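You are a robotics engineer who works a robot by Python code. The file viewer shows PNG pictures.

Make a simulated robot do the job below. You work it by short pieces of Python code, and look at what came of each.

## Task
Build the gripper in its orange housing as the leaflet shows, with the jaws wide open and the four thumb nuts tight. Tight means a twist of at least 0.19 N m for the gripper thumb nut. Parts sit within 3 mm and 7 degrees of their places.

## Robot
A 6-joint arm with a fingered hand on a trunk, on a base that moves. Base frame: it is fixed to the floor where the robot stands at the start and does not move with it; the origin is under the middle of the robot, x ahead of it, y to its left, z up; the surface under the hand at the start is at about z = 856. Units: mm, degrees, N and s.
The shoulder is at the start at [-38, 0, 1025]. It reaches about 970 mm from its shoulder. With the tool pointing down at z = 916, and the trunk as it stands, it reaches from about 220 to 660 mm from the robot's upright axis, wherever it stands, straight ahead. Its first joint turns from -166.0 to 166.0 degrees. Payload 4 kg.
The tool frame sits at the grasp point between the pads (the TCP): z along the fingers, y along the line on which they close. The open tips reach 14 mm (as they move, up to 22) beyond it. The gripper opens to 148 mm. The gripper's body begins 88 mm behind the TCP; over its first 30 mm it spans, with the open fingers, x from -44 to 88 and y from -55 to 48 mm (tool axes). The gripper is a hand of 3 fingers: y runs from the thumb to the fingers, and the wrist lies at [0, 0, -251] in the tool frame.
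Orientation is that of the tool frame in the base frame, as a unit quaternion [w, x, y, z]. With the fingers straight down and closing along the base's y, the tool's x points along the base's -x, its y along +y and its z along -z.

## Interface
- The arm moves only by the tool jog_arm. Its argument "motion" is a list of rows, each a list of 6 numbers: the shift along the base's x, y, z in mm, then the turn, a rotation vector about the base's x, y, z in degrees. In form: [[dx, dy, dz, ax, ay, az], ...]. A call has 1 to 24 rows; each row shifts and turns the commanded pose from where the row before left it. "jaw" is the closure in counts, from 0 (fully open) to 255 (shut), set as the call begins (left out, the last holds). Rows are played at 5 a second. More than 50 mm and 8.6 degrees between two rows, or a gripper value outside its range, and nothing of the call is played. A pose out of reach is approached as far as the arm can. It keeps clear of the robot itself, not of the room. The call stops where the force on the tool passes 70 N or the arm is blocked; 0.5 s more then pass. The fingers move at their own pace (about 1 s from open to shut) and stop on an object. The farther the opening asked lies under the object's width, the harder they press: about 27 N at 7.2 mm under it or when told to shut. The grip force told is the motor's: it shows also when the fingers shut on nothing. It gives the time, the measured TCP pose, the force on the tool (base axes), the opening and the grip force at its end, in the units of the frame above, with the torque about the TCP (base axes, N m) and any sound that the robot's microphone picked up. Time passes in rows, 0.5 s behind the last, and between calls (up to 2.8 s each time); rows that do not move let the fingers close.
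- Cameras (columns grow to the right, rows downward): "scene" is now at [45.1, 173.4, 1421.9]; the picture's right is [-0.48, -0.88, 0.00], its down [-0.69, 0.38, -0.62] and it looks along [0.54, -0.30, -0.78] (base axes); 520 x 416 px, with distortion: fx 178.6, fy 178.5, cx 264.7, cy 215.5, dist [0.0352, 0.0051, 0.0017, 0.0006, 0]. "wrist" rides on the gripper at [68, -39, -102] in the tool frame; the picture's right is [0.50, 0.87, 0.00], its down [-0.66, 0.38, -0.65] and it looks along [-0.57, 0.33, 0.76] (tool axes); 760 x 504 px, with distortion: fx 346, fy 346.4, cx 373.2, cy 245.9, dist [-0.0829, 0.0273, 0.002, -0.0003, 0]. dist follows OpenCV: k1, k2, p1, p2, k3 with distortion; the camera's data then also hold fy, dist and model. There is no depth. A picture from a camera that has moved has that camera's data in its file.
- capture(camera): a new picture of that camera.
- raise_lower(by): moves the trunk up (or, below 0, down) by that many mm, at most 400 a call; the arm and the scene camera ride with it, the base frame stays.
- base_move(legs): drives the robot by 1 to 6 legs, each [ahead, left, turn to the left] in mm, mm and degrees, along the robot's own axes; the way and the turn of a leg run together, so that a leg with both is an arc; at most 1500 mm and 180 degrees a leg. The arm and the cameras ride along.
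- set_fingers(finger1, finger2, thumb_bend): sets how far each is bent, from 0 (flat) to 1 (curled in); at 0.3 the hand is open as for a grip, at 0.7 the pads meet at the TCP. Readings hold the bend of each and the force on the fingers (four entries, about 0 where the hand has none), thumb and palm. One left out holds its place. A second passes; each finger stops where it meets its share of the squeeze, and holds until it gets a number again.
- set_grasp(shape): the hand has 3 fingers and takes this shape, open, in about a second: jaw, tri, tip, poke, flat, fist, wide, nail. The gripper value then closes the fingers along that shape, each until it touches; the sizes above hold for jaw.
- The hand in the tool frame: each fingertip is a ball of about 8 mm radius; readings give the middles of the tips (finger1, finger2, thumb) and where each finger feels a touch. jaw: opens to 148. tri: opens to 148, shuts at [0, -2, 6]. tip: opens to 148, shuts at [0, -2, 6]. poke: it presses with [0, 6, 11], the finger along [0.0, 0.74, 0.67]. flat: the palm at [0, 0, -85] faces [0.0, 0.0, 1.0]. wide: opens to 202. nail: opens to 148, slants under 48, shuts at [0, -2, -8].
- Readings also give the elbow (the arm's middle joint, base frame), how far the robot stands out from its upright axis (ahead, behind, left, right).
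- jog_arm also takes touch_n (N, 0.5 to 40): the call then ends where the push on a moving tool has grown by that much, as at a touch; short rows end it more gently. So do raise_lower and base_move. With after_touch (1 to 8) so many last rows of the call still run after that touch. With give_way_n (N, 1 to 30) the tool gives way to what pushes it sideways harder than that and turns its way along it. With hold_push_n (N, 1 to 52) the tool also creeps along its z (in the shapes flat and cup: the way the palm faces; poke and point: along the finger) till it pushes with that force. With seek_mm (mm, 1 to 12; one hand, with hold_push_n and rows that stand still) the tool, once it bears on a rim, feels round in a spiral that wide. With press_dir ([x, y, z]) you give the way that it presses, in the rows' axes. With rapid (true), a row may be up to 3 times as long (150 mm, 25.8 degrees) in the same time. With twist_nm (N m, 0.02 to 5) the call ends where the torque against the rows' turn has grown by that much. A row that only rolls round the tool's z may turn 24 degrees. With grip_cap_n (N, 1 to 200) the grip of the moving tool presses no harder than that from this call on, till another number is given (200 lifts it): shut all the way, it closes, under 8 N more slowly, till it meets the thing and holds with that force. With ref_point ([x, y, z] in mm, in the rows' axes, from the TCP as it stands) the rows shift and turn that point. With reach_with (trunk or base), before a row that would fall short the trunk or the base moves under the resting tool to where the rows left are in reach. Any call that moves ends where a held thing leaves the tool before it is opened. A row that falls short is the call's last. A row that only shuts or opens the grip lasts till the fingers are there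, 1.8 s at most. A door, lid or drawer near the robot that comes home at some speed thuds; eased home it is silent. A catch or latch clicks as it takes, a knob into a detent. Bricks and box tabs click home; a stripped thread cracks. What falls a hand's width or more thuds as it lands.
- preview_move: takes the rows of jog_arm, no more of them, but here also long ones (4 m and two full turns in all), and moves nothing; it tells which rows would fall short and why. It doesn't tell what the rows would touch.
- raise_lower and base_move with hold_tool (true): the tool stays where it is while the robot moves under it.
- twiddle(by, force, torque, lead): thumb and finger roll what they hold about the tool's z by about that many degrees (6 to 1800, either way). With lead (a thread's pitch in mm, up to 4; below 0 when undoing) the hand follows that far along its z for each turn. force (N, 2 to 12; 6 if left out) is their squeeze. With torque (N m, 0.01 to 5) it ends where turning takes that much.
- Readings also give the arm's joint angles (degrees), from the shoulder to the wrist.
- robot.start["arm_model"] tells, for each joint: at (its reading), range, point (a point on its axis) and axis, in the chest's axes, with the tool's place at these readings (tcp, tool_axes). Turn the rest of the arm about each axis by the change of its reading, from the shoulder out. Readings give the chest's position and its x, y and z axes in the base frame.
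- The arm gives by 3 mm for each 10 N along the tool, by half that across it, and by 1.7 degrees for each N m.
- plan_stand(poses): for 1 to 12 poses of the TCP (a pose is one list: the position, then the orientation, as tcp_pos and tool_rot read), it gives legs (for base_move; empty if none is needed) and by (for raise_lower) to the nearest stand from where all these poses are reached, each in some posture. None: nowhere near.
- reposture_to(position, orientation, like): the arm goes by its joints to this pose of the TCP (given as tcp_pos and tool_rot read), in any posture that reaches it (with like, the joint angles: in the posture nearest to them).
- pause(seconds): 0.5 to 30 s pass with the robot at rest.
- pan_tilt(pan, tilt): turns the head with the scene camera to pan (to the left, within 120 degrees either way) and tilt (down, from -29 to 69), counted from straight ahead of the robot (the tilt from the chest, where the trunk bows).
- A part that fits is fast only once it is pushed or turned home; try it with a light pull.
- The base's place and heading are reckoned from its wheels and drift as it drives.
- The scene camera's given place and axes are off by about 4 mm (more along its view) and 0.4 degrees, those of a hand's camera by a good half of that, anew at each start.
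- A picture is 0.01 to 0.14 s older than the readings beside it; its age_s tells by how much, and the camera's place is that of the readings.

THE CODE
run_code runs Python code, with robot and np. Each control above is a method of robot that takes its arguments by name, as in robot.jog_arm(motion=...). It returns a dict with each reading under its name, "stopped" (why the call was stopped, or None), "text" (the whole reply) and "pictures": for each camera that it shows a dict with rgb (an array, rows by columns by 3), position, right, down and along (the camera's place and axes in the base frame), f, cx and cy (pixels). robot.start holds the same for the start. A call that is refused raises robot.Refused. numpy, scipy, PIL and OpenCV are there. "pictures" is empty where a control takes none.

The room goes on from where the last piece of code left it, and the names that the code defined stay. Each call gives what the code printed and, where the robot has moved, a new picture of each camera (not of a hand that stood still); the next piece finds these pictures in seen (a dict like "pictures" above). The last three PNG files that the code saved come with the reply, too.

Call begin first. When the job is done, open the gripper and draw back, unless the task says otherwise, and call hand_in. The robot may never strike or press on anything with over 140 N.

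Request:
begin()

```text
The code runs in /workdir/runs/start0.
time: 0.0
tcp_pos: [336.7, 81.3, 1157.3]
tool_rot: [0.0, 0.0, 1.0, 0.001]
contact_force: [-0.4, -0.3, -0.7]
ft_torque: [0.0, 0.0, 0.01]
opening: 147.8
grip_force: 0.0
shape: jaw
bend: [0.3, 0.3, 0.3]
finger forces: [0.0, 0.1, 0.0, 0.1, 0.1, 0.0]
fingertips: [[70.4, 41.4, 6.1], [-71.2, 41.6, 6.1], [0.4, -80.8, 5.8]]
joint angles: [-15.4, -10.9, 0.0, 95.4, -2.9, 85.1, -74.6]
elbow: [0.5, -7.6, 1398.7]
trunk travel left (down, up): [-175.0, 142.0]
robot x, y, heading: [-2.3, -0.4, -0.1]
stands out: [419.0, 313.0, 357.0, 260.0]
chest position: [-67.4, 0.7, 1030.1]
chest axes: [[0.9823, 0.0, -0.1875], [0.0, 1.0, 0.0], [0.1875, 0.0, 0.9823]]
head pan, tilt: [-28.7, 51.7]
at 0 s; pictures: scene, wrist
```

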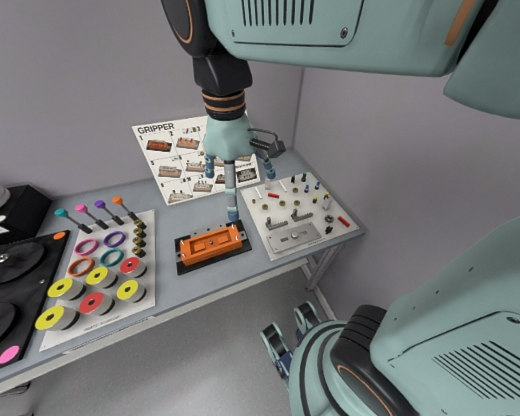

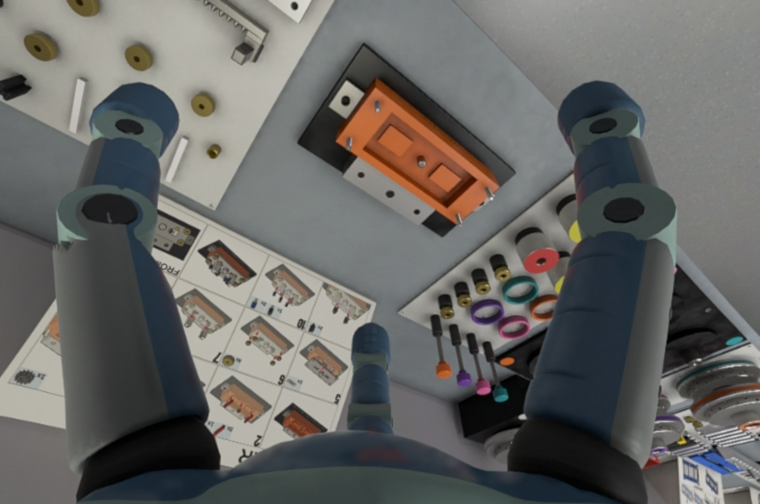

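```python
import numpy as np, cv2, json, time
from PIL import Image
print(robot.start.keys())
for k,v in robot.start.items():
    if k not in ('pictures','text'): print(k, v)
for c,p in robot.start['pictures'].items():
    print(c, {k:(v if k!='rgb' else v.shape) for k,v in p.items()})
p=robot.start['pictures']['scene']
Image.fromarray(p['rgb']).crop((110,90,390,300)).resize((1400,1050),Image.LANCZOS).save('a.png')
```

```text
dict_keys(['stopped', 'text', 'time', 'tcp_pos', 'tool_rot', 'contact_force', 'ft_torque', 'opening', 'grip_force', 'shape', 'bend', 'finger forces', 'fingertips', 'joint angles', 'elbow', 'trunk travel left (down, up)', 'robot x, y, heading', 'stands out', 'chest position', 'chest axes', 'head pan, tilt', 'pictures', 'arm_model'])
stopped None
time 0.0
tcp_pos [336.7, 81.3, 1157.3]
tool_rot [0.0, 0.0, 1.0, 0.001]
contact_force [-0.4, -0.3, -0.7]
ft_torque [0.0, 0.0, 0.01]
opening 147.8
grip_force 0.0
shape jaw
bend [0.3, 0.3, 0.3]
finger forces [0.0, 0.1, 0.0, 0.1, 0.1, 0.0]
fingertips [[70.4, 41.4, 6.1], [-71.2, 41.6, 6.1], [0.4, -80.8, 5.8]]
joint angles [-15.4, -10.9, 0.0, 95.4, -2.9, 85.1, -74.6]
elbow [0.5, -7.6, 1398.7]
trunk travel left (down, up) [-175.0, 142.0]
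robot x, y, heading [-2.3, -0.4, -0.1]
stands out [419.0, 313.0, 357.0, 260.0]
chest position [-67.4, 0.7, 1030.1]
chest axes [[0.9823, 0.0, -0.1875], [0.0, 1.0, 0.0], [0.1875, 0.0, 0.9823]]
head pan, tilt [-28.7, 51.7]
arm_model {'at': [-15.37, -10.93, 0.0, 95.37, -2.86, 85.13, -74.65], 'range': [[-164.0, 164.0], [-84.0, 118.0], [0.0, 0.0], [2.0, 147.0], [-164.0, 164.0], [-115.0, 115.0], [-172.0, 172.0]], 'point': [[30.0, 0.0, -167.5], [30.0, 0.0, 0.0], [9.5, -5.6, 110.3], [-2.4, -8.9, 374.8], [100.2, 19.3, 423.4], [325.7, 81.3, 446.1], [338.8, 81.3, 377.4]], 'axis': [[0.0, 0.0, -1.0], [-0.265, 0.9642, 0.0], [0.0, 0.0, 0.0], [-0.265, 0.9642, 0.0], [0.9597, 0.2638, 0.0969], [-0.2601, 0.9643, -0.0496], [0.1876, 0.0, -0.9823]], 'slides': [False, False, False, False, False, False, False], 'tcp': [372.7, 81.3, 199.9], 'tool_axes': [[-0.9823, 0.0, -0.1876], [0.0, 1.0, 0.0], [0.1876, 0.0, -0.9823]]}
scene {'position': array([  45.1,  173.4, 1421.9]), 'right': array([-0.4808, -0.8768,  0.    ]), 'down': array([-0.6879,  0.3773, -0.62  ]), 'along': array([ 0.5436, -0.2981, -0.7846]), 'f': 178.6, 'cx': 264.7, 'cy': 215.5, 'fy': 178.5, 'dist': array([0.0352, 0.0051, 0.0017, 0.0006, 0.    ]), 'model': 'radial', 'age_s': 0.039, 'rgb': (416, 520, 3)}
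wrist {'position': array([ 267.4,   41.2, 1259.4]), 'right': array([-0.4996,  0.8662,  0.0009]), 'down': array([0.6558, 0.3776, 0.6538]), 'along': array([ 0.566 ,  0.3272, -0.7567]), 'f': 346.0, 'cx': 373.2, 'cy': 245.9, 'fy': 346.4, 'dist': array([-0.0829,  0.0273,  0.002 , -0.0003,  0.    ]), 'model': 'radial', 'age_s': 0.027, 'rgb': (504, 760, 3)}
at 0 s; pictures: a.png
```

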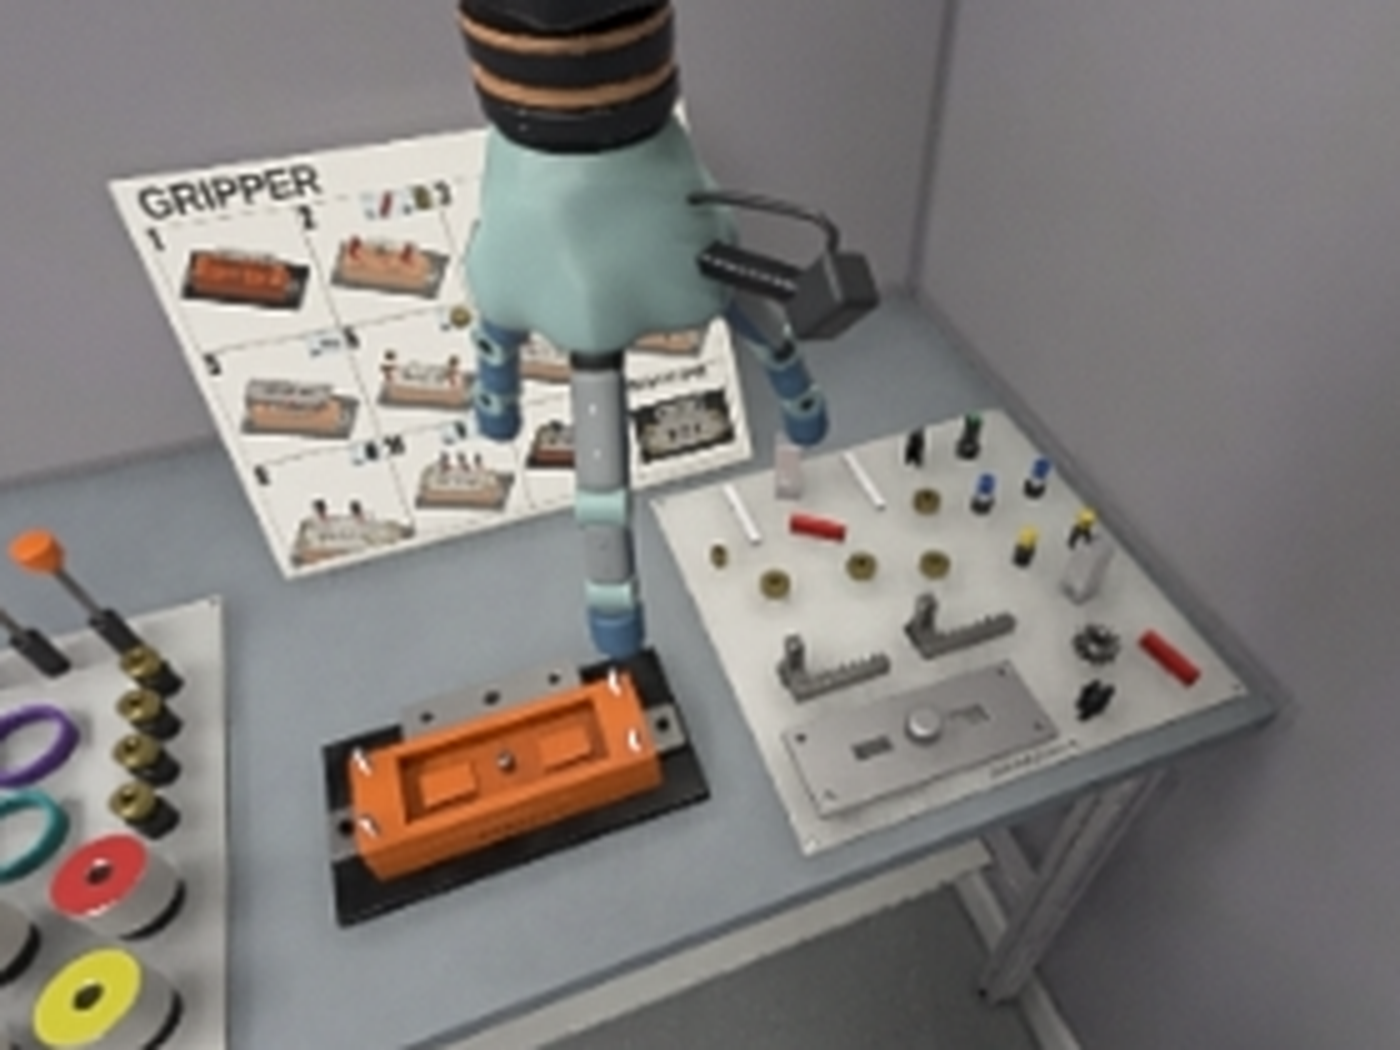

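```python
lib = r'''
import numpy as np, cv2, json, time, pickle
from PIL import Image, ImageDraw
from scipy.spatial.transform import Rotation as Rot
np.set_printoptions(precision=2, suppress=True, linewidth=160)
def q2R(q): return Rot.from_quat([q[1],q[2],q[3],q[0]]).as_matrix()
def R2q(R):
    q=Rot.from_matrix(R).as_quat(); return [float(q[3]),float(q[0]),float(q[1]),float(q[2])]
def Kof(p): return np.array([[p['f'],0,p['cx']],[0,p['fy'],p['cy']],[0,0,1.]])
def Rc(p):
    M=np.array([p['right'],p['down'],p['along']],float)
    u,s,vt=np.linalg.svd(M); return u@vt
def ray(p,uv):
    uv=np.array(uv,float).reshape(-1,1,2)
    n=cv2.undistortPointsIter(uv,Kof(p),np.array(p['dist'],float),None,None,(3,50,1e-9)).reshape(-1,2)
    d=np.c_[n,np.ones(len(n))]@Rc(p)
    return d/np.linalg.norm(d,axis=1,keepdims=True)
def bp(p,uv,z):
    d=ray(p,uv); o=np.array(p['position'],float)
    t=(z-o[2])/d[:,2]; X=o+d*t[:,None]
    return X[0] if len(X)==1 else X
def proj(p,X):
    X=np.array(X,float).reshape(-1,3)
    c=(X-np.array(p['position']))@Rc(p).T
    x=c[:,0]/c[:,2]; y=c[:,1]/c[:,2]; k1,k2,p1,p2,k3=p['dist']
    r2=x*x+y*y; f=1+k1*r2+k2*r2**2+k3*r2**3
    xd=x*f+2*p1*x*y+p2*(r2+2*x*x); yd=y*f+p1*(r2+2*y*y)+2*p2*x*y
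    uv=np.c_[p['f']*xd+p['cx'],p['fy']*yd+p['cy']]
    uv[(c[:,2]<=0)|(r2>6)]=-1e4
    return uv[0] if len(uv)==1 else uv
def tri(obs):
    A=np.zeros((3,3)); b=np.zeros(3)
    for p,uv in obs:
        d=ray(p,uv)[0]; M=np.eye(3)-np.outer(d,d); A+=M; b+=M@np.array(p['position'])
    X=np.linalg.solve(A,b)
    return X,[float(np.linalg.norm(proj(p,X)-np.array(uv))) for p,uv in obs]
def warp(p,O,U,V,w,h,s,interp=cv2.INTER_CUBIC):
    a,b=np.meshgrid(np.arange(int(w*s))/s,np.arange(int(h*s))/s)
    X=np.array(O,float)+a[...,None]*np.array(U,float)+b[...,None]*np.array(V,float)
    uv=proj(p,X.reshape(-1,3)).reshape(a.shape+(2,)).astype(np.float32)
    return cv2.remap(p['rgb'],uv[...,0],uv[...,1],interp)
def ortho(p,x0,x1,y0,y1,z,s=4,grid=10,name=None):
    # picture: up=+x, left=+y
    im=warp(p,[x1,y1,z],[0,-1,0],[-1,0,0],y1-y0,x1-x0,s)
    I=Image.fromarray(im)
    if grid:
        d=ImageDraw.Draw(I)
        for x in np.arange(np.ceil(x0/grid)*grid,x1+.01,grid):
            v=(x1-x)*s; d.text((1,v-5),'%d'%x,fill=(255,0,0))
            for y in np.arange(np.ceil(y0/grid)*grid,y1+.01,grid):
                u=(y1-y)*s; d.line([u-2,v,u+2,v],fill=(0,200,255)); d.line([u,v-2,u,v+2],fill=(0,200,255))
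        for y in np.arange(np.ceil(y0/grid)*grid,y1+.01,grid):
            d.text(((y1-y)*s-9,1),'%d'%y,fill=(255,0,0))
    if name: I.save(name)
    return I
def crop(p,u0,v0,u1,v1,s=4,name='a.png',grid=20,marks=None,gamma=1.0):
    rgb=p['rgb']
    if gamma!=1: rgb=(255*(rgb/255.)**gamma).astype(np.uint8)
    I=Image.fromarray(rgb).crop((u0,v0,u1,v1)).resize((int((u1-u0)*s),int((v1-v0)*s)),Image.BICUBIC)
    d=ImageDraw.Draw(I)
    if grid:
        for u in range(int(np.ceil(u0/grid)*grid),u1,grid):
            x=(u+.5-u0)*s; d.line([x,0,x,8],fill=(255,0,0)); d.text((x+2,8),str(u),fill=(255,0,0))
        for v in range(int(np.ceil(v0/grid)*grid),v1,grid):
            y=(v+.5-v0)*s; d.line([0,y,8,y],fill=(255,0,0)); d.text((10,y-5),str(v),fill=(255,0,0))
    if marks is not None:
        for m in np.array(marks).reshape(-1,2):
            x=(m[0]+.5-u0)*s; y=(m[1]+.5-v0)*s
            d.line([x-5,y,x+5,y],fill=(0,255,0)); d.line([x,y-5,x,y+5],fill=(0,255,0))
    if name: I.save(name)
    return I
'''
open('lib1.py','w').write(lib); exec(lib)
S=robot.start; ps=S['pictures']['scene']; pw=S['pictures']['wrist']
def sc(u,v): return (110+u/5-.4,90+v/5-.4)
for n,uv in dict(sheetTL=sc(650,500),sheetTR=sc(1000,410),sheetBR=sc(1248,692),sheetBL=sc(808,855),leafBL=sc(288,577),leafBR=sc(752,457),leafTL=sc(108,182),baseBL=sc(340,925),baseBR=sc(708,797),baseTL=sc(322,747),baseTR=sc(655,650)).items():
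    print(n,bp(ps,uv,856))
print(tri([(ps,sc(288,577)),(pw,(377,303))]))
print(tri([(ps,sc(650,500)),(pw,(214,210))]))
print(tri([(ps,sc(340,925)),(pw,(515,173))]))
print(tri([(ps,sc(708,797)),(pw,(363,43))]))
```

```text
sheetTL [624.26 -13.71 856.  ]
sheetTR [ 574.63 -372.41  856.  ]
sheetBR [ 212.52 -326.56  856.  ]
sheetBL [257.47  32.09 856.  ]
leafBL [683.49 289.73 856.  ]
leafBR [ 631.76 -122.76  856.  ]
leafTL [1491.61  356.28  856.  ]
baseBL [360.91 315.19 856.  ]
baseBR [328.53  72.05 856.  ]
baseTL [500.46 299.02 856.  ]
baseTR [464.99  52.12 856.  ]
(array([684.1 , 289.84, 855.3 ]), [0.03155525060334691, 0.07007414689677649])
(array([635.88, -18.07, 843.64]), [0.1849594346613091, 0.5737369059576208])
(array([365.22, 317.36, 850.38]), [0.3828496816711959, 0.9030886335445926])
(array([335.22,  68.57, 841.25]), [0.3004292771683124, 1.093420805846102])
at 0 s; pictures: none, as the robot has not moved
```

```python
lib2 = r'''
class G: pass
st=G(); st.r=robot.start; st.log=[]
def upd(r):
    st.r=r; return r
def pos(): return np.array(st.r['tcp_pos'],float)
def ori(): return q2R(st.r['tool_rot'])
def Rz(a): return Rot.from_euler('z',a,degrees=True).as_matrix()
def Rv(v): return Rot.from_rotvec(np.radians(v)).as_matrix()
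R0=np.diag([-1.,1,-1])
def Rd(yaw): return Rz(yaw)@R0
def yaw_of(R=None):
    R=ori() if R is None else R
    M=R@R0; return float(np.degrees(np.arctan2(M[1,0]-M[0,1],M[0,0]+M[1,1])))
def show(r=None,extra=''):
    r=r or st.r; R=q2R(r['tool_rot'])
    print(extra,'t=%.0f'%r['time'],'P',r['tcp_pos'],'yaw %.1f'%yaw_of(R),'z',np.round(R[:,2],3).tolist(),'F',r['contact_force'],'T',r['ft_torque'],'op',r['opening'],'gf',r['grip_force'],'ff',r['finger forces'],'STOP:%s'%r['stopped'] if r['stopped'] else '', ('SOUND:%s'%[v for k,v in r.items() if 'sound' in k or 'heard' in k]) if any('sound' in k or 'heard' in k for k in r) else '')
def jog(rows,**k):
    rows=[[float(x) for x in (list(w)+[0,0,0])[:6]] for w in rows]
    return upd(robot.jog_arm(motion=rows,**k))
def mkrows(dp,rv,step=40,astep=8):
    n=int(max(1,np.ceil(np.linalg.norm(dp)/step),np.ceil(np.linalg.norm(rv)/astep)))
    return [list(np.array(dp)/n)+list(np.array(rv)/n)]*n
def goto(P=None,R=None,step=40,astep=8,**k):
    dp=np.zeros(3) if P is None else np.array(P,float)-pos()
    rv=np.zeros(3) if R is None else np.degrees(Rot.from_matrix(R@ori().T).as_rotvec())
    rows=mkrows(dp,rv,step,astep)
    while rows:
        r=jog(rows[:24],**k); rows=rows[24:]
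        if r['stopped']: break
    return r
def cap(c='wrist'):
    r=robot.capture(camera=c); return r['pictures'][c]
'''
open('lib2.py','w').write(lib2); exec(lib2)
r=goto([450,60,1157],Rd(-37)); print(r['text']); print(r['pictures'].keys())
```

```text
time: 1.5
tcp_pos: [449.6, 60.6, 1156.4]
tool_rot: [0.0, 0.319, 0.948, -0.002]
contact_force: [0.0, 0.6, 0.0]
ft_torque: [0.04, -0.01, 0.0]
opening: 147.8
grip_force: 0.1
shape: jaw
bend: [0.3, 0.3, 0.3]
finger forces: [0.0, 0.0, 0.1, 0.1, 0.0, 0.1]
fingertips: [[70.4, 41.4, 6.1], [-71.2, 41.6, 6.1], [0.4, -80.8, 5.8]]
joint angles: [-8.5, 6.3, 0.0, 73.6, -1.7, 89.6, -44.4]
elbow: [103.8, 10.7, 1374.0]
joints allow a turn about the tool's z of: [210.0, -120.0]
trunk travel left (down, up): [-175.0, 142.0]
robot x, y, heading: [-2.3, -0.4, -0.1]
stands out: [540.0, 313.0, 357.0, 260.0]
chest position: [-67.6, 0.7, 1030.1]
chest axes: [[0.9823, 0.0, -0.1872], [0.0, 1.0, 0.0], [0.1872, 0.0, 0.9823]]
head pan, tilt: [-28.7, 51.7]
dict_keys([])
at 2 s; pictures: scene, wrist
```

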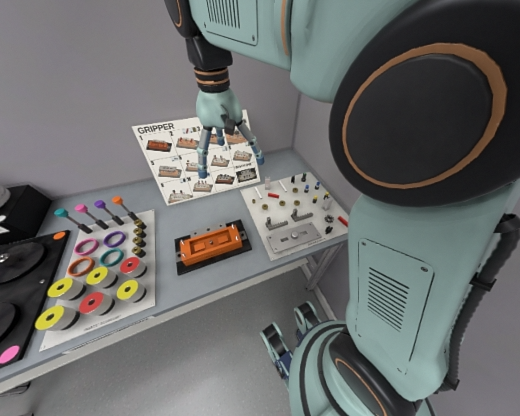

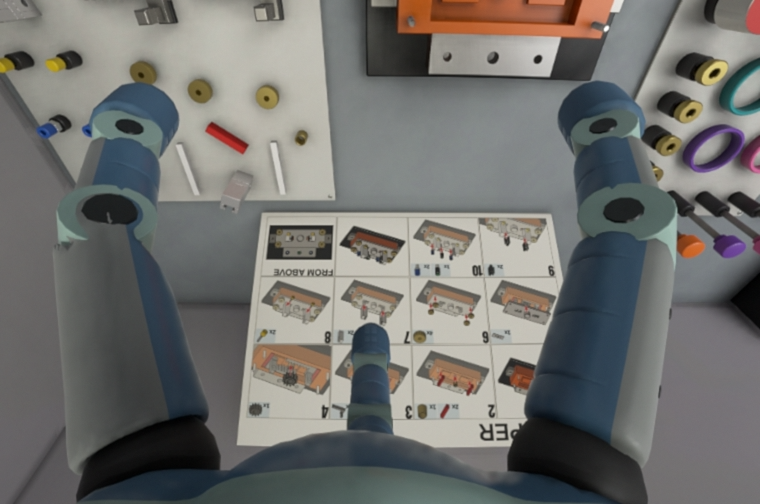

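```python
w1=seen['wrist']; s1=seen['scene']
BL=tri([(ps,sc(288,577)),(pw,(377,303)),(w1,(551,213))]); print(BL)
BR=tri([(ps,sc(752,457)),(w1,(262,212))]); print(BR)
TR=tri([(s1,(246,110)),(pw,(-2,417)),(w1,(237,445))]); print(TR)
print(tri([(s1,(246,110)),(w1,(237,445))]))
crop(w1,220,190,580,470,4,'a.png')
```

```text
(array([685.49, 290.12, 854.03]), [0.036602152513806614, 0.27758863837578834, 0.35219813316714155])
(array([ 631.47, -123.49,  856.54]), [0.1915446775393609, 0.6540028300341556])
(array([ 700.14, -102.28, 1141.69]), [1.8283251784185806, 11.688943160611172, 0.8524385652544819])
(array([ 755.65, -131.26, 1121.93]), [0.25636293613747346, 0.8365185106012357])
at 2 s; pictures: a.png
```

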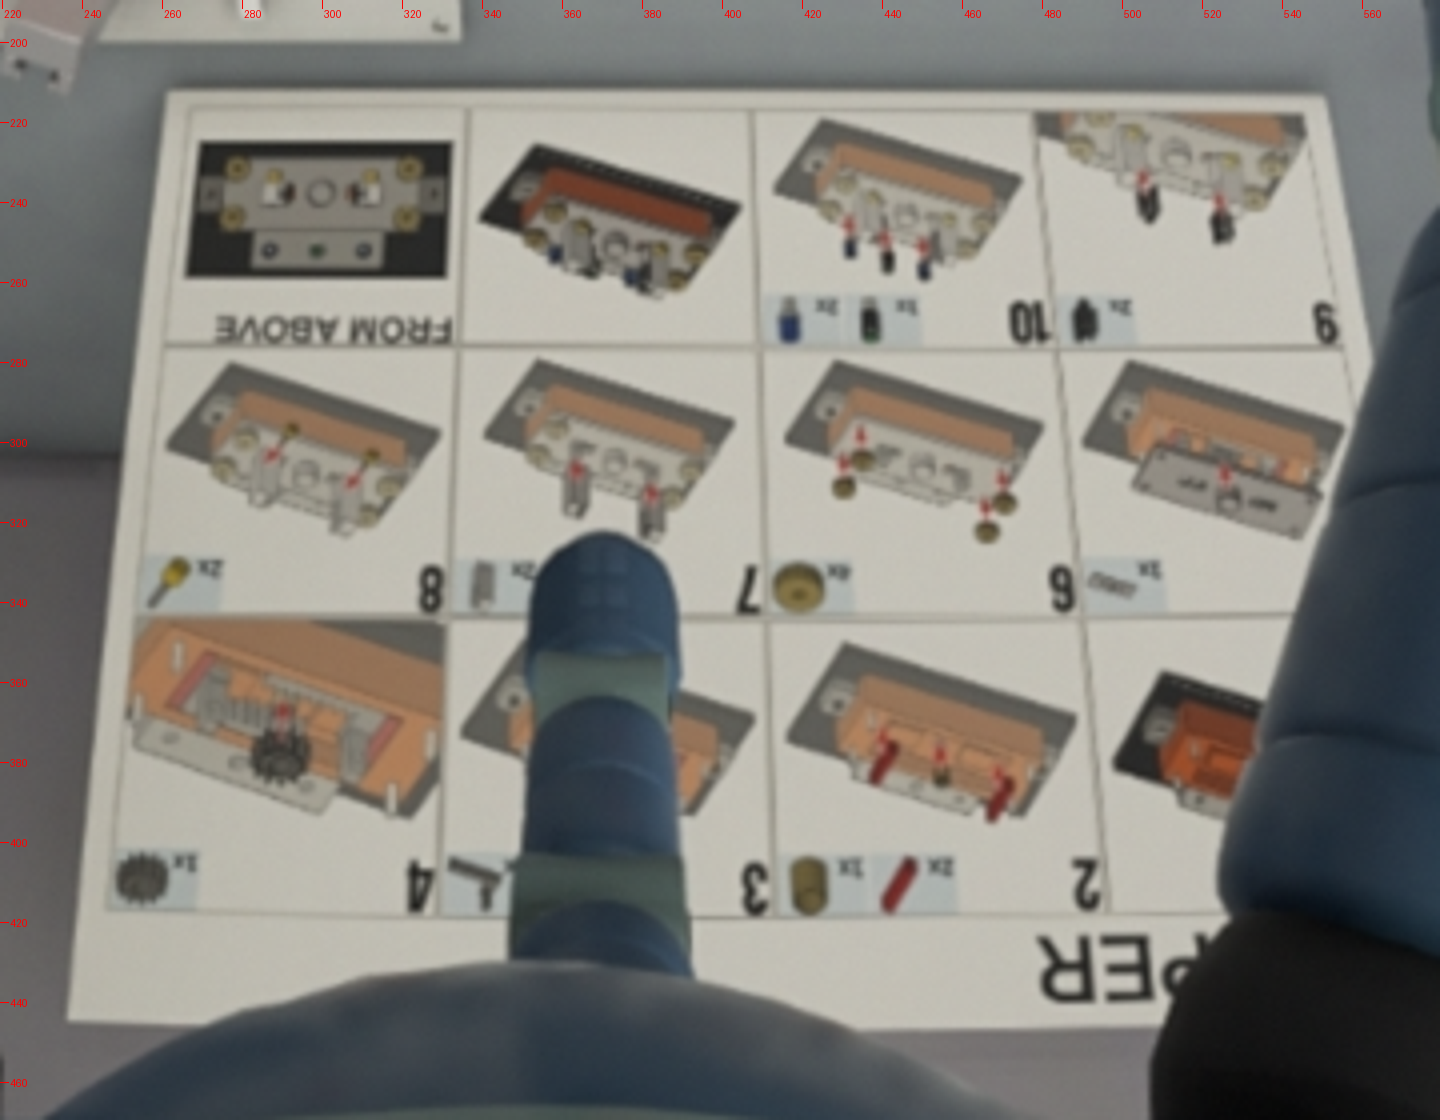

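```python
lib3=r'''
CP=np.array([68,-39,-102.])
LBL=np.array([685.5,290.1,855.]); LU=np.array([-0.1295,-0.9916,0]); LF=np.array([0.9916,-0.1295,0])
LW=0.4226*LF+0.9063*np.array([0,0,1.]); LN=-0.9063*LF+0.4226*np.array([0,0,1.])
TIPS=np.array([[71,41,6],[-71,41,6],[0,-82,6.]])
'''
open('lib3.py','w').write(lib3); exec(lib3)
Rt=q2R(robot.start['tool_rot']); CR=Rc(pw)@Rt; print(CR, Rt.T@(pw['position']-np.array(robot.start['tcp_pos'])))
def leaf(p,a0,a1,b0,b1,s): return warp(p,LBL+a0*LU+b1*LW,LU,-LW,a1-a0,b1-b0,s)
Image.fromarray(leaf(w1,-20,440,-20,320,3)).save('a.png')
def leafpose(a,b,tilt,v=170,clear=30):
    C=LBL+a*LU+b*LW
    R=Rv(LU*tilt)@Rd(-37.4)
    d=R@(CR.T@np.array([0,(v-246)/346,1])); d/=np.linalg.norm(d)
    for D in np.arange(100,300,2):
        P=C-d*D-R@CP
        T=P+TIPS@R.T
        if ((T-LBL)@LN).min()-8>=clear: break
    return P,R,D,T[:,2].min(),(C-d*D)
for a,b,t in [(60,215,50),(260,215,50),(360,130,50),(60,50,35)]:
    P,R,D,zm,cp=leafpose(a,b,t); print(P,R[:,2],D,zm,cp)
    rv=np.degrees(Rot.from_matrix(R@ori().T).as_rotvec())
    print(robot.preview_move(motion=[list(P-pos())+list(rv)])['text'])
```

```text
[[ 0.5   0.87  0.  ]
 [-0.66  0.38 -0.65]
 [-0.57  0.33  0.76]] [  69.3   -39.9  -102.18]
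[ 710.72  226.24 1082.61] [ 0.76 -0.1  -0.64] 190 1047.3136071353806 [ 583.3   243.06 1088.12]
every row is in reach
fingertips at the last pose, as now bent (base frame): [[698.0, 298.0, 1047.0], [767.0, 218.0, 1142.0], [680.0, 158.0, 1048.0]]
[ 684.82   27.92 1082.61] [ 0.76 -0.1  -0.64] 190 1047.3136071353806 [ 557.4    44.74 1088.12]
every row is in reach
fingertips at the last pose, as now bent (base frame): [[672.0, 100.0, 1047.0], [741.0, 20.0, 1142.0], [654.0, -41.0, 1048.0]]
[ 636.25  -66.58 1005.57] [ 0.76 -0.1  -0.64] 190 970.2781071353808 [ 508.83  -49.77 1011.08]
every row is in reach
fingertips at the last pose, as now bent (base frame): [[623.0, 6.0, 970.0], [693.0, -74.0, 1065.0], [606.0, -135.0, 971.0]]
[632.43 236.48 956.71] [ 0.57 -0.07 -0.82] 212 928.2592054925367 [510.77 252.54 995.3 ]
every row is in reach
fingertips at the last pose, as now bent (base frame): [[611.0, 310.0, 928.0], [702.0, 227.0, 999.0], [593.0, 169.0, 928.0]]
at 2 s; pictures: scene, wrist, a.png
```

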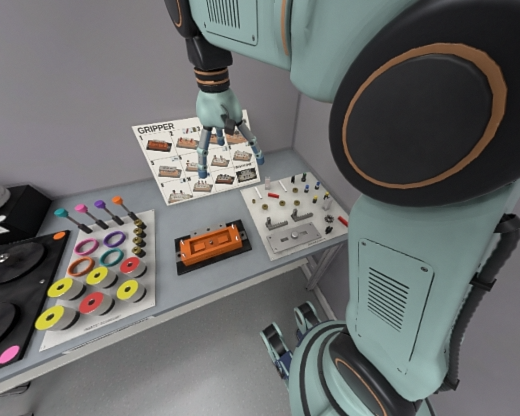

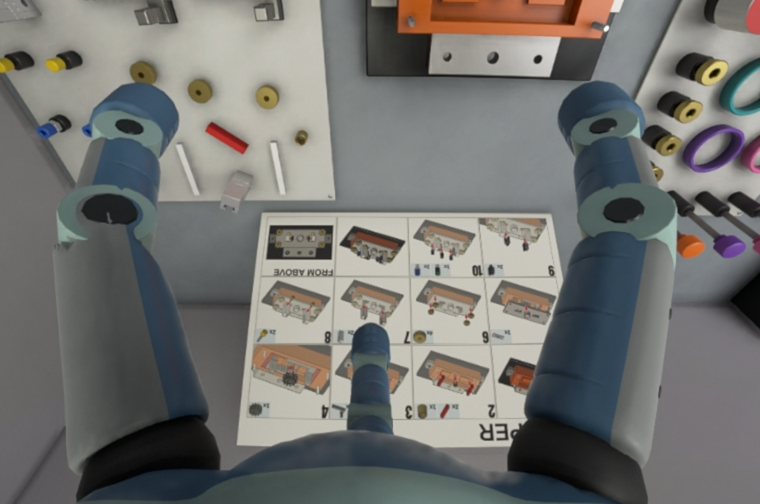

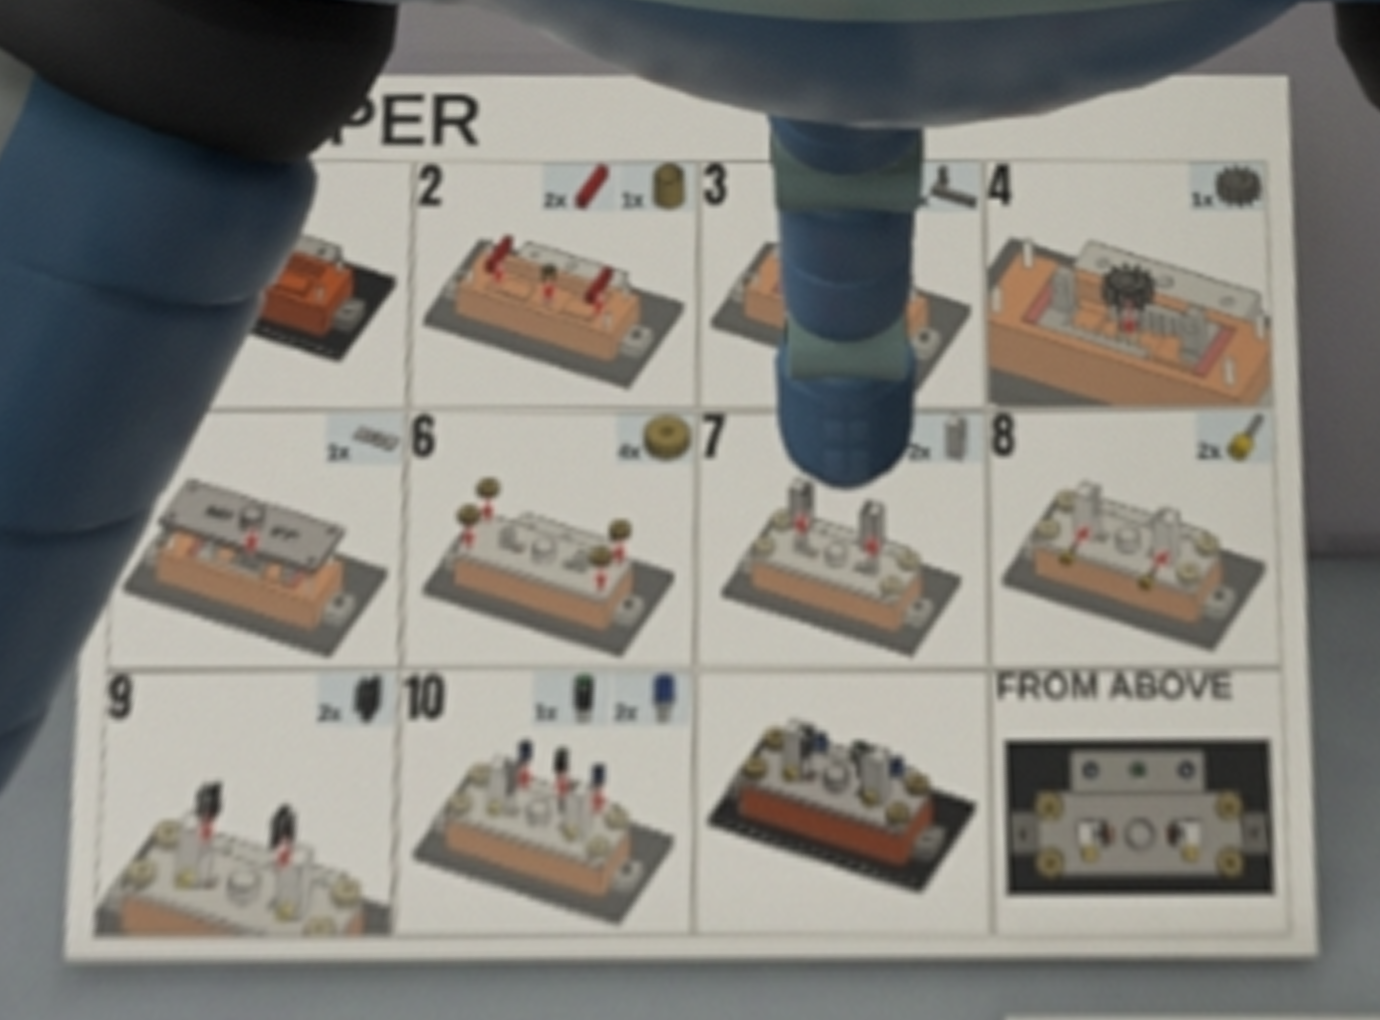

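```python
CP=np.array([69.3,-39.9,-102.18])
P,R,D,zm,cp=leafpose(208,170,55,v=190,clear=90); print(P,D)
r=goto(P,R); show()
w2=cap(); Image.fromarray(leaf(w2,-20,440,-20,320,3)).save('a.png')
```

```text
[ 608.86   90.45 1031.02] 252
 t=4 P [609.2, 90.0, 1031.4] yaw -37.3 z [0.811, -0.103, -0.576] F [0.1, -0.1, -0.6] T [0.02, -0.03, 0.01] op 147.8 gf 0.1 ff [0.0, 0.0, 0.0, 0.0, 0.0, 0.1]
at 3 s; pictures: scene, wrist, a.png
```

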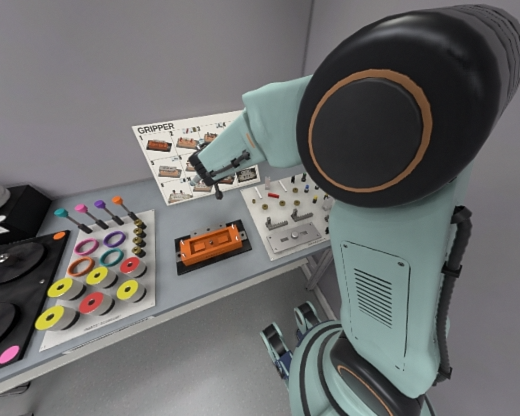

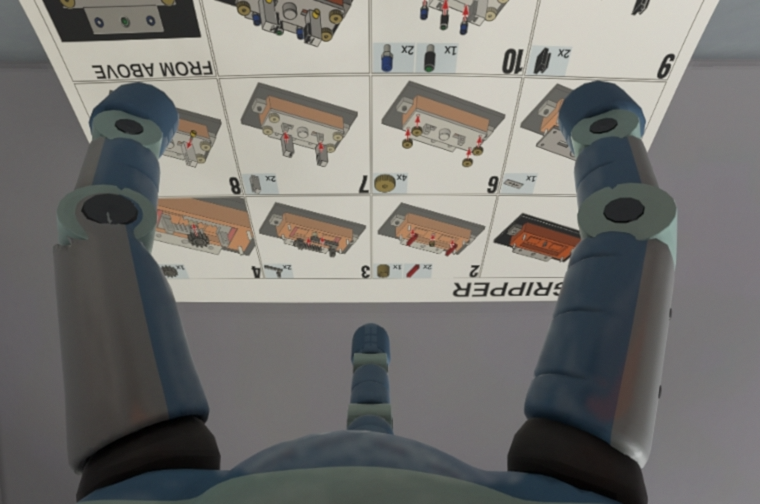

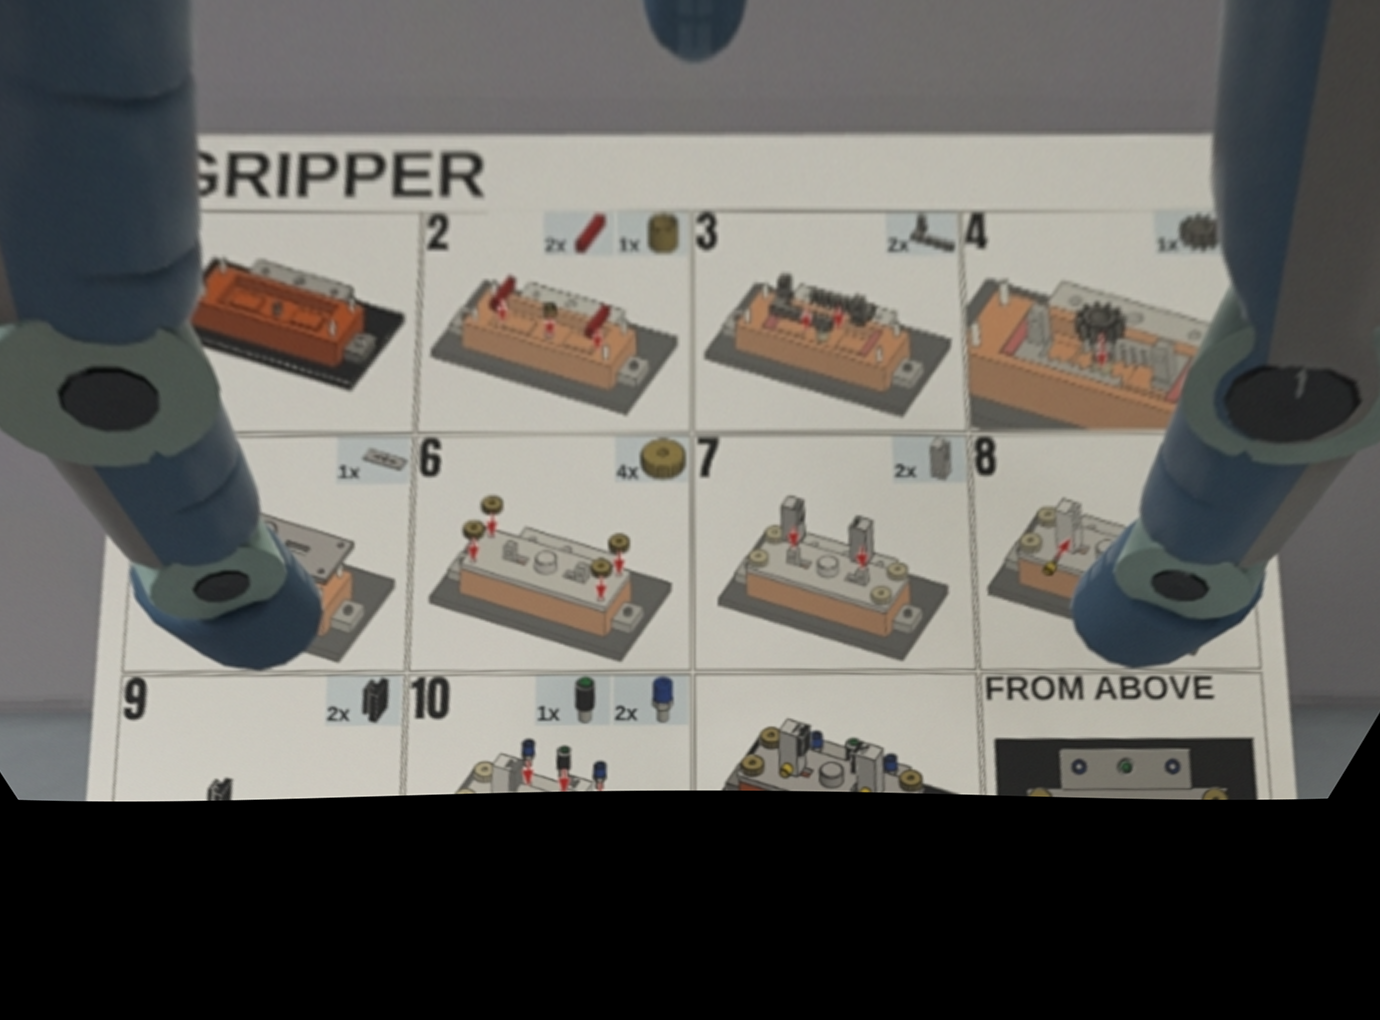

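```python
def lp(u,v): return LBL+(u/3-20)*LU+(320-v/3)*LW
m=[((412,162),(421,211)),((407,409),(417,434)),((399,671),(406,673)),((697,408),(694,432)),((694,668),(692,671)),((988,408),(969,432)),((992,666),(979,670)),((983,161),(961,211)),((697,161),(693,211))]
X=[]
for a,b in m:
    x,e=tri([(w1,proj(w1,lp(*a))),(w2,proj(w2,lp(*b)))]); X.append(x); print(x,np.round(e,2))
X=np.array(X+[[685.5,290.1,854],[631.5,-123.5,856]]); c=X.mean(0); n=np.linalg.svd(X-c)[2][2]; n*=np.sign(n[2]); print(n,(X-c)@n, np.degrees(np.arcsin(n[2])))
LN=n; LU=np.cross([0,0,1.],n); LU/=np.linalg.norm(LU); LW=np.cross(n,LU); LBL=LBL-((LBL-c)@n)*n
print(LU,LW,LBL); print(np.c_[(X-LBL)@LU,(X-LBL)@LW])
```

```text
[ 804.73  163.36 1086.98] [0.7  0.91]
[ 760.91  167.55 1013.09] [0.95 1.57]
[713.27 172.32 940.64] [0.79 1.73]
[ 747.14   69.16 1013.82] [0.26 0.42]
[701.    75.43 941.3 ] [0.14 0.3 ]
[ 736.    -29.45 1013.32] [0.79 1.34]
[692.02 -23.82 939.43] [1.   2.33]
[ 779.83  -35.09 1087.01] [0.23 0.3 ]
[ 792.01   64.   1087.08] [0.61 0.78]
[-0.85  0.11  0.51] [-0.82 -0.48  3.9   0.9   4.14 -0.6   0.02 -1.2  -0.75 -3.56 -1.57] 30.551200429148185
[-0.13 -0.99  0.  ] [ 0.5  -0.06  0.86] [682.9  290.43 856.55]
[[110.6  268.06]
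 [112.   182.06]
 [113.31  95.35]
 [211.34 182.09]
 [210.98  95.97]
 [310.57 182.4 ]
 [310.56  96.22]
 [310.61 268.31]
 [210.77 268.13]
 [  0.    -0.86]
 [417.11   0.29]]
at 3 s; pictures: none, as the robot has not moved
```

```python
def avgcap(n=3,c='wrist'):
    ps_=[cap(c) for i in range(n)]
    p=dict(ps_[-1]); p['rgb']=np.clip(np.mean([q['rgb'].astype(float) for q in ps_],0)+.5,0,255).astype(np.uint8); return p
PAN={}
def panel(k,tilt=52,v=110,clear=25):
    i,j=divmod(k-1,4); a=60.5+100*j; b=225-86*i
    P,R,D,zm,cp=leafpose(a,b,tilt,v=v,clear=clear); print(k,P,D,zm,cp)
    r=goto(P,R,step=30); show()
    p=avgcap(); PAN[k]=p
    return leaf(p,a-54,a+54,b-47,b+47,7)
ims=[panel(k) for k in (1,2,3,4)]
Image.fromarray(np.hstack(ims[:2])).save('a.png'); Image.fromarray(np.hstack(ims[2:])).save('b.png')
```

```text
1 [ 761.4   219.42 1103.61] 166 1067.4947072358227 [ 632.73  236.12 1103.51]
 t=6 P [760.6, 219.4, 1103.0] yaw -37.4 z [0.782, -0.104, -0.614] F [0.0, 0.0, -0.2] T [0.0, -0.02, -0.01] op 147.8 gf 0.0 ff [0.1, 0.1, 0.1, 0.0, 0.0, 0.0]  
2 [ 748.72  120.23 1103.61] 166 1067.4947072358227 [ 620.05  136.93 1103.51]
 t=7 P [747.2, 119.7, 1103.6] yaw -37.4 z [0.783, -0.098, -0.615] F [0.0, 0.6, 0.0] T [0.01, -0.03, -0.01] op 147.8 gf 0.1 ff [0.0, 0.0, 0.0, 0.1, 0.1, 0.0]  
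3 [ 736.05   21.03 1103.61] 166 1067.4947072358227 [ 607.37   37.74 1103.51]
 t=8 P [737.2, 22.6, 1104.8] yaw -37.4 z [0.783, -0.098, -0.615] F [0.1, 0.1, -0.3] T [0.02, 0.01, -0.01] op 147.8 gf 0.1 ff [0.0, 0.1, 0.1, 0.0, 0.0, 0.1]  
4 [ 723.37  -78.16 1103.61] 166 1067.4947072358227 [ 594.7   -61.46 1103.51]
 t=9 P [722.4, -79.4, 1103.9] yaw -37.1 z [0.781, -0.103, -0.616] F [-0.3, -0.8, 1.4] T [0.03, -0.01, -0.01] op 147.8 gf 0.0 ff [0.0, 0.1, 0.1, 0.0, 0.0, 0.0]
at 9 s; pictures: scene, wrist, a.png, b.png
```

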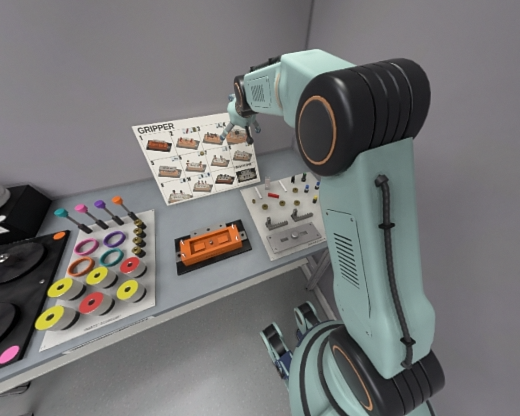

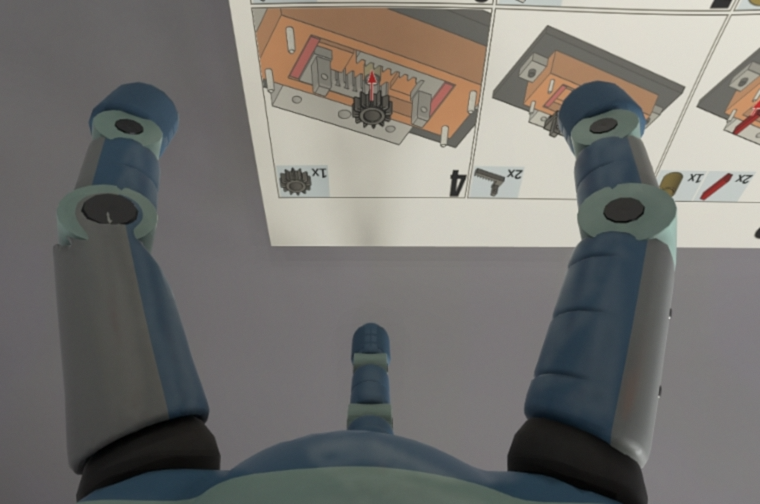

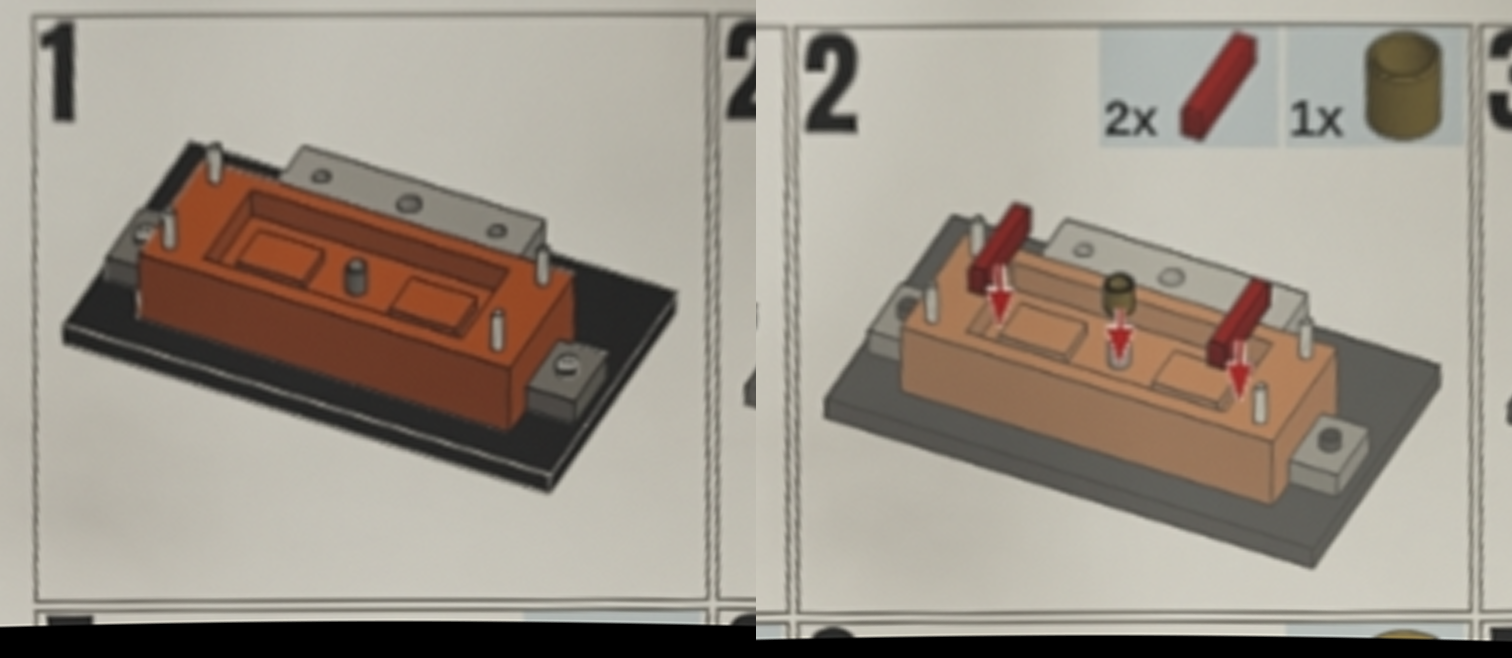

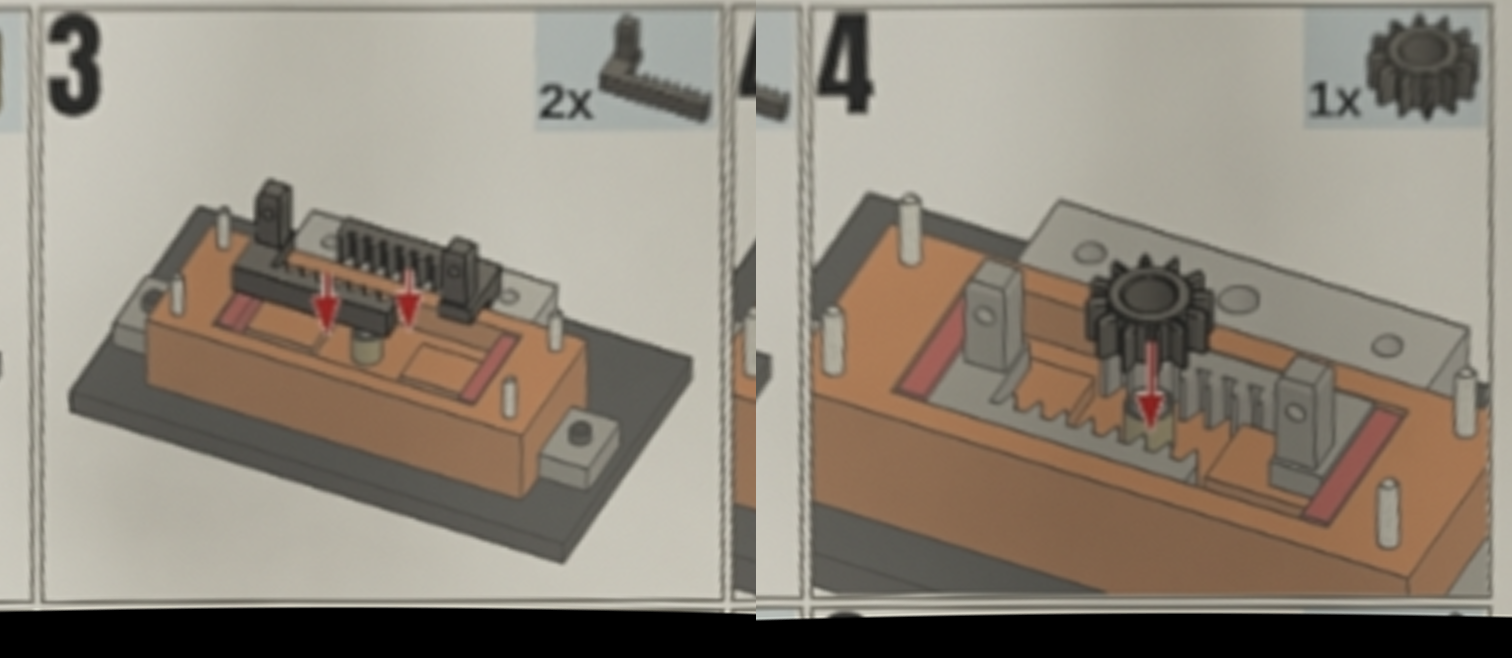

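```python
ims={k:panel(k) for k in (8,7,6,5)}
Image.fromarray(np.hstack([ims[5],ims[6]])).save('a.png'); Image.fromarray(np.hstack([ims[7],ims[8]])).save('b.png')
```

```text
8 [ 680.01  -72.62 1029.55] 166 993.4336338404452 [ 551.34  -55.91 1029.44]
 t=10 P [681.0, -73.4, 1028.9] yaw -37.3 z [0.785, -0.098, -0.612] F [0.0, 0.4, 0.1] T [-0.02, 0.0, 0.02] op 147.8 gf 0.0 ff [0.1, 0.1, 0.1, 0.0, 0.0, 0.0]  
7 [ 692.68   26.57 1029.55] 166 993.4336338404452 [ 564.01   43.28 1029.44]
 t=12 P [693.4, 28.2, 1029.0] yaw -37.9 z [0.777, -0.105, -0.621] F [0.9, -0.4, -0.1] T [0.0, 0.02, 0.0] op 147.8 gf 0.0 ff [0.0, 0.1, 0.0, 0.0, 0.0, 0.0]  
6 [ 705.36  125.77 1029.55] 166 993.4336338404452 [ 576.69  142.47 1029.44]
 t=13 P [705.1, 125.2, 1032.7] yaw -37.2 z [0.78, -0.095, -0.618] F [0.8, -0.1, 0.7] T [0.0, 0.04, 0.02] op 147.8 gf 0.0 ff [0.0, 0.1, 0.1, 0.0, 0.0, 0.0]  
5 [ 718.04  224.96 1029.55] 166 993.4336338404452 [ 589.37  241.67 1029.44]
 t=14 P [717.6, 225.9, 1027.3] yaw -37.1 z [0.784, -0.096, -0.613] F [-0.4, -0.3, -0.1] T [0.02, 0.02, 0.01] op 147.8 gf 0.0 ff [0.0, 0.0, 0.1, 0.1, 0.1, 0.1]
at 14 s; pictures: scene, wrist, a.png, b.png
```

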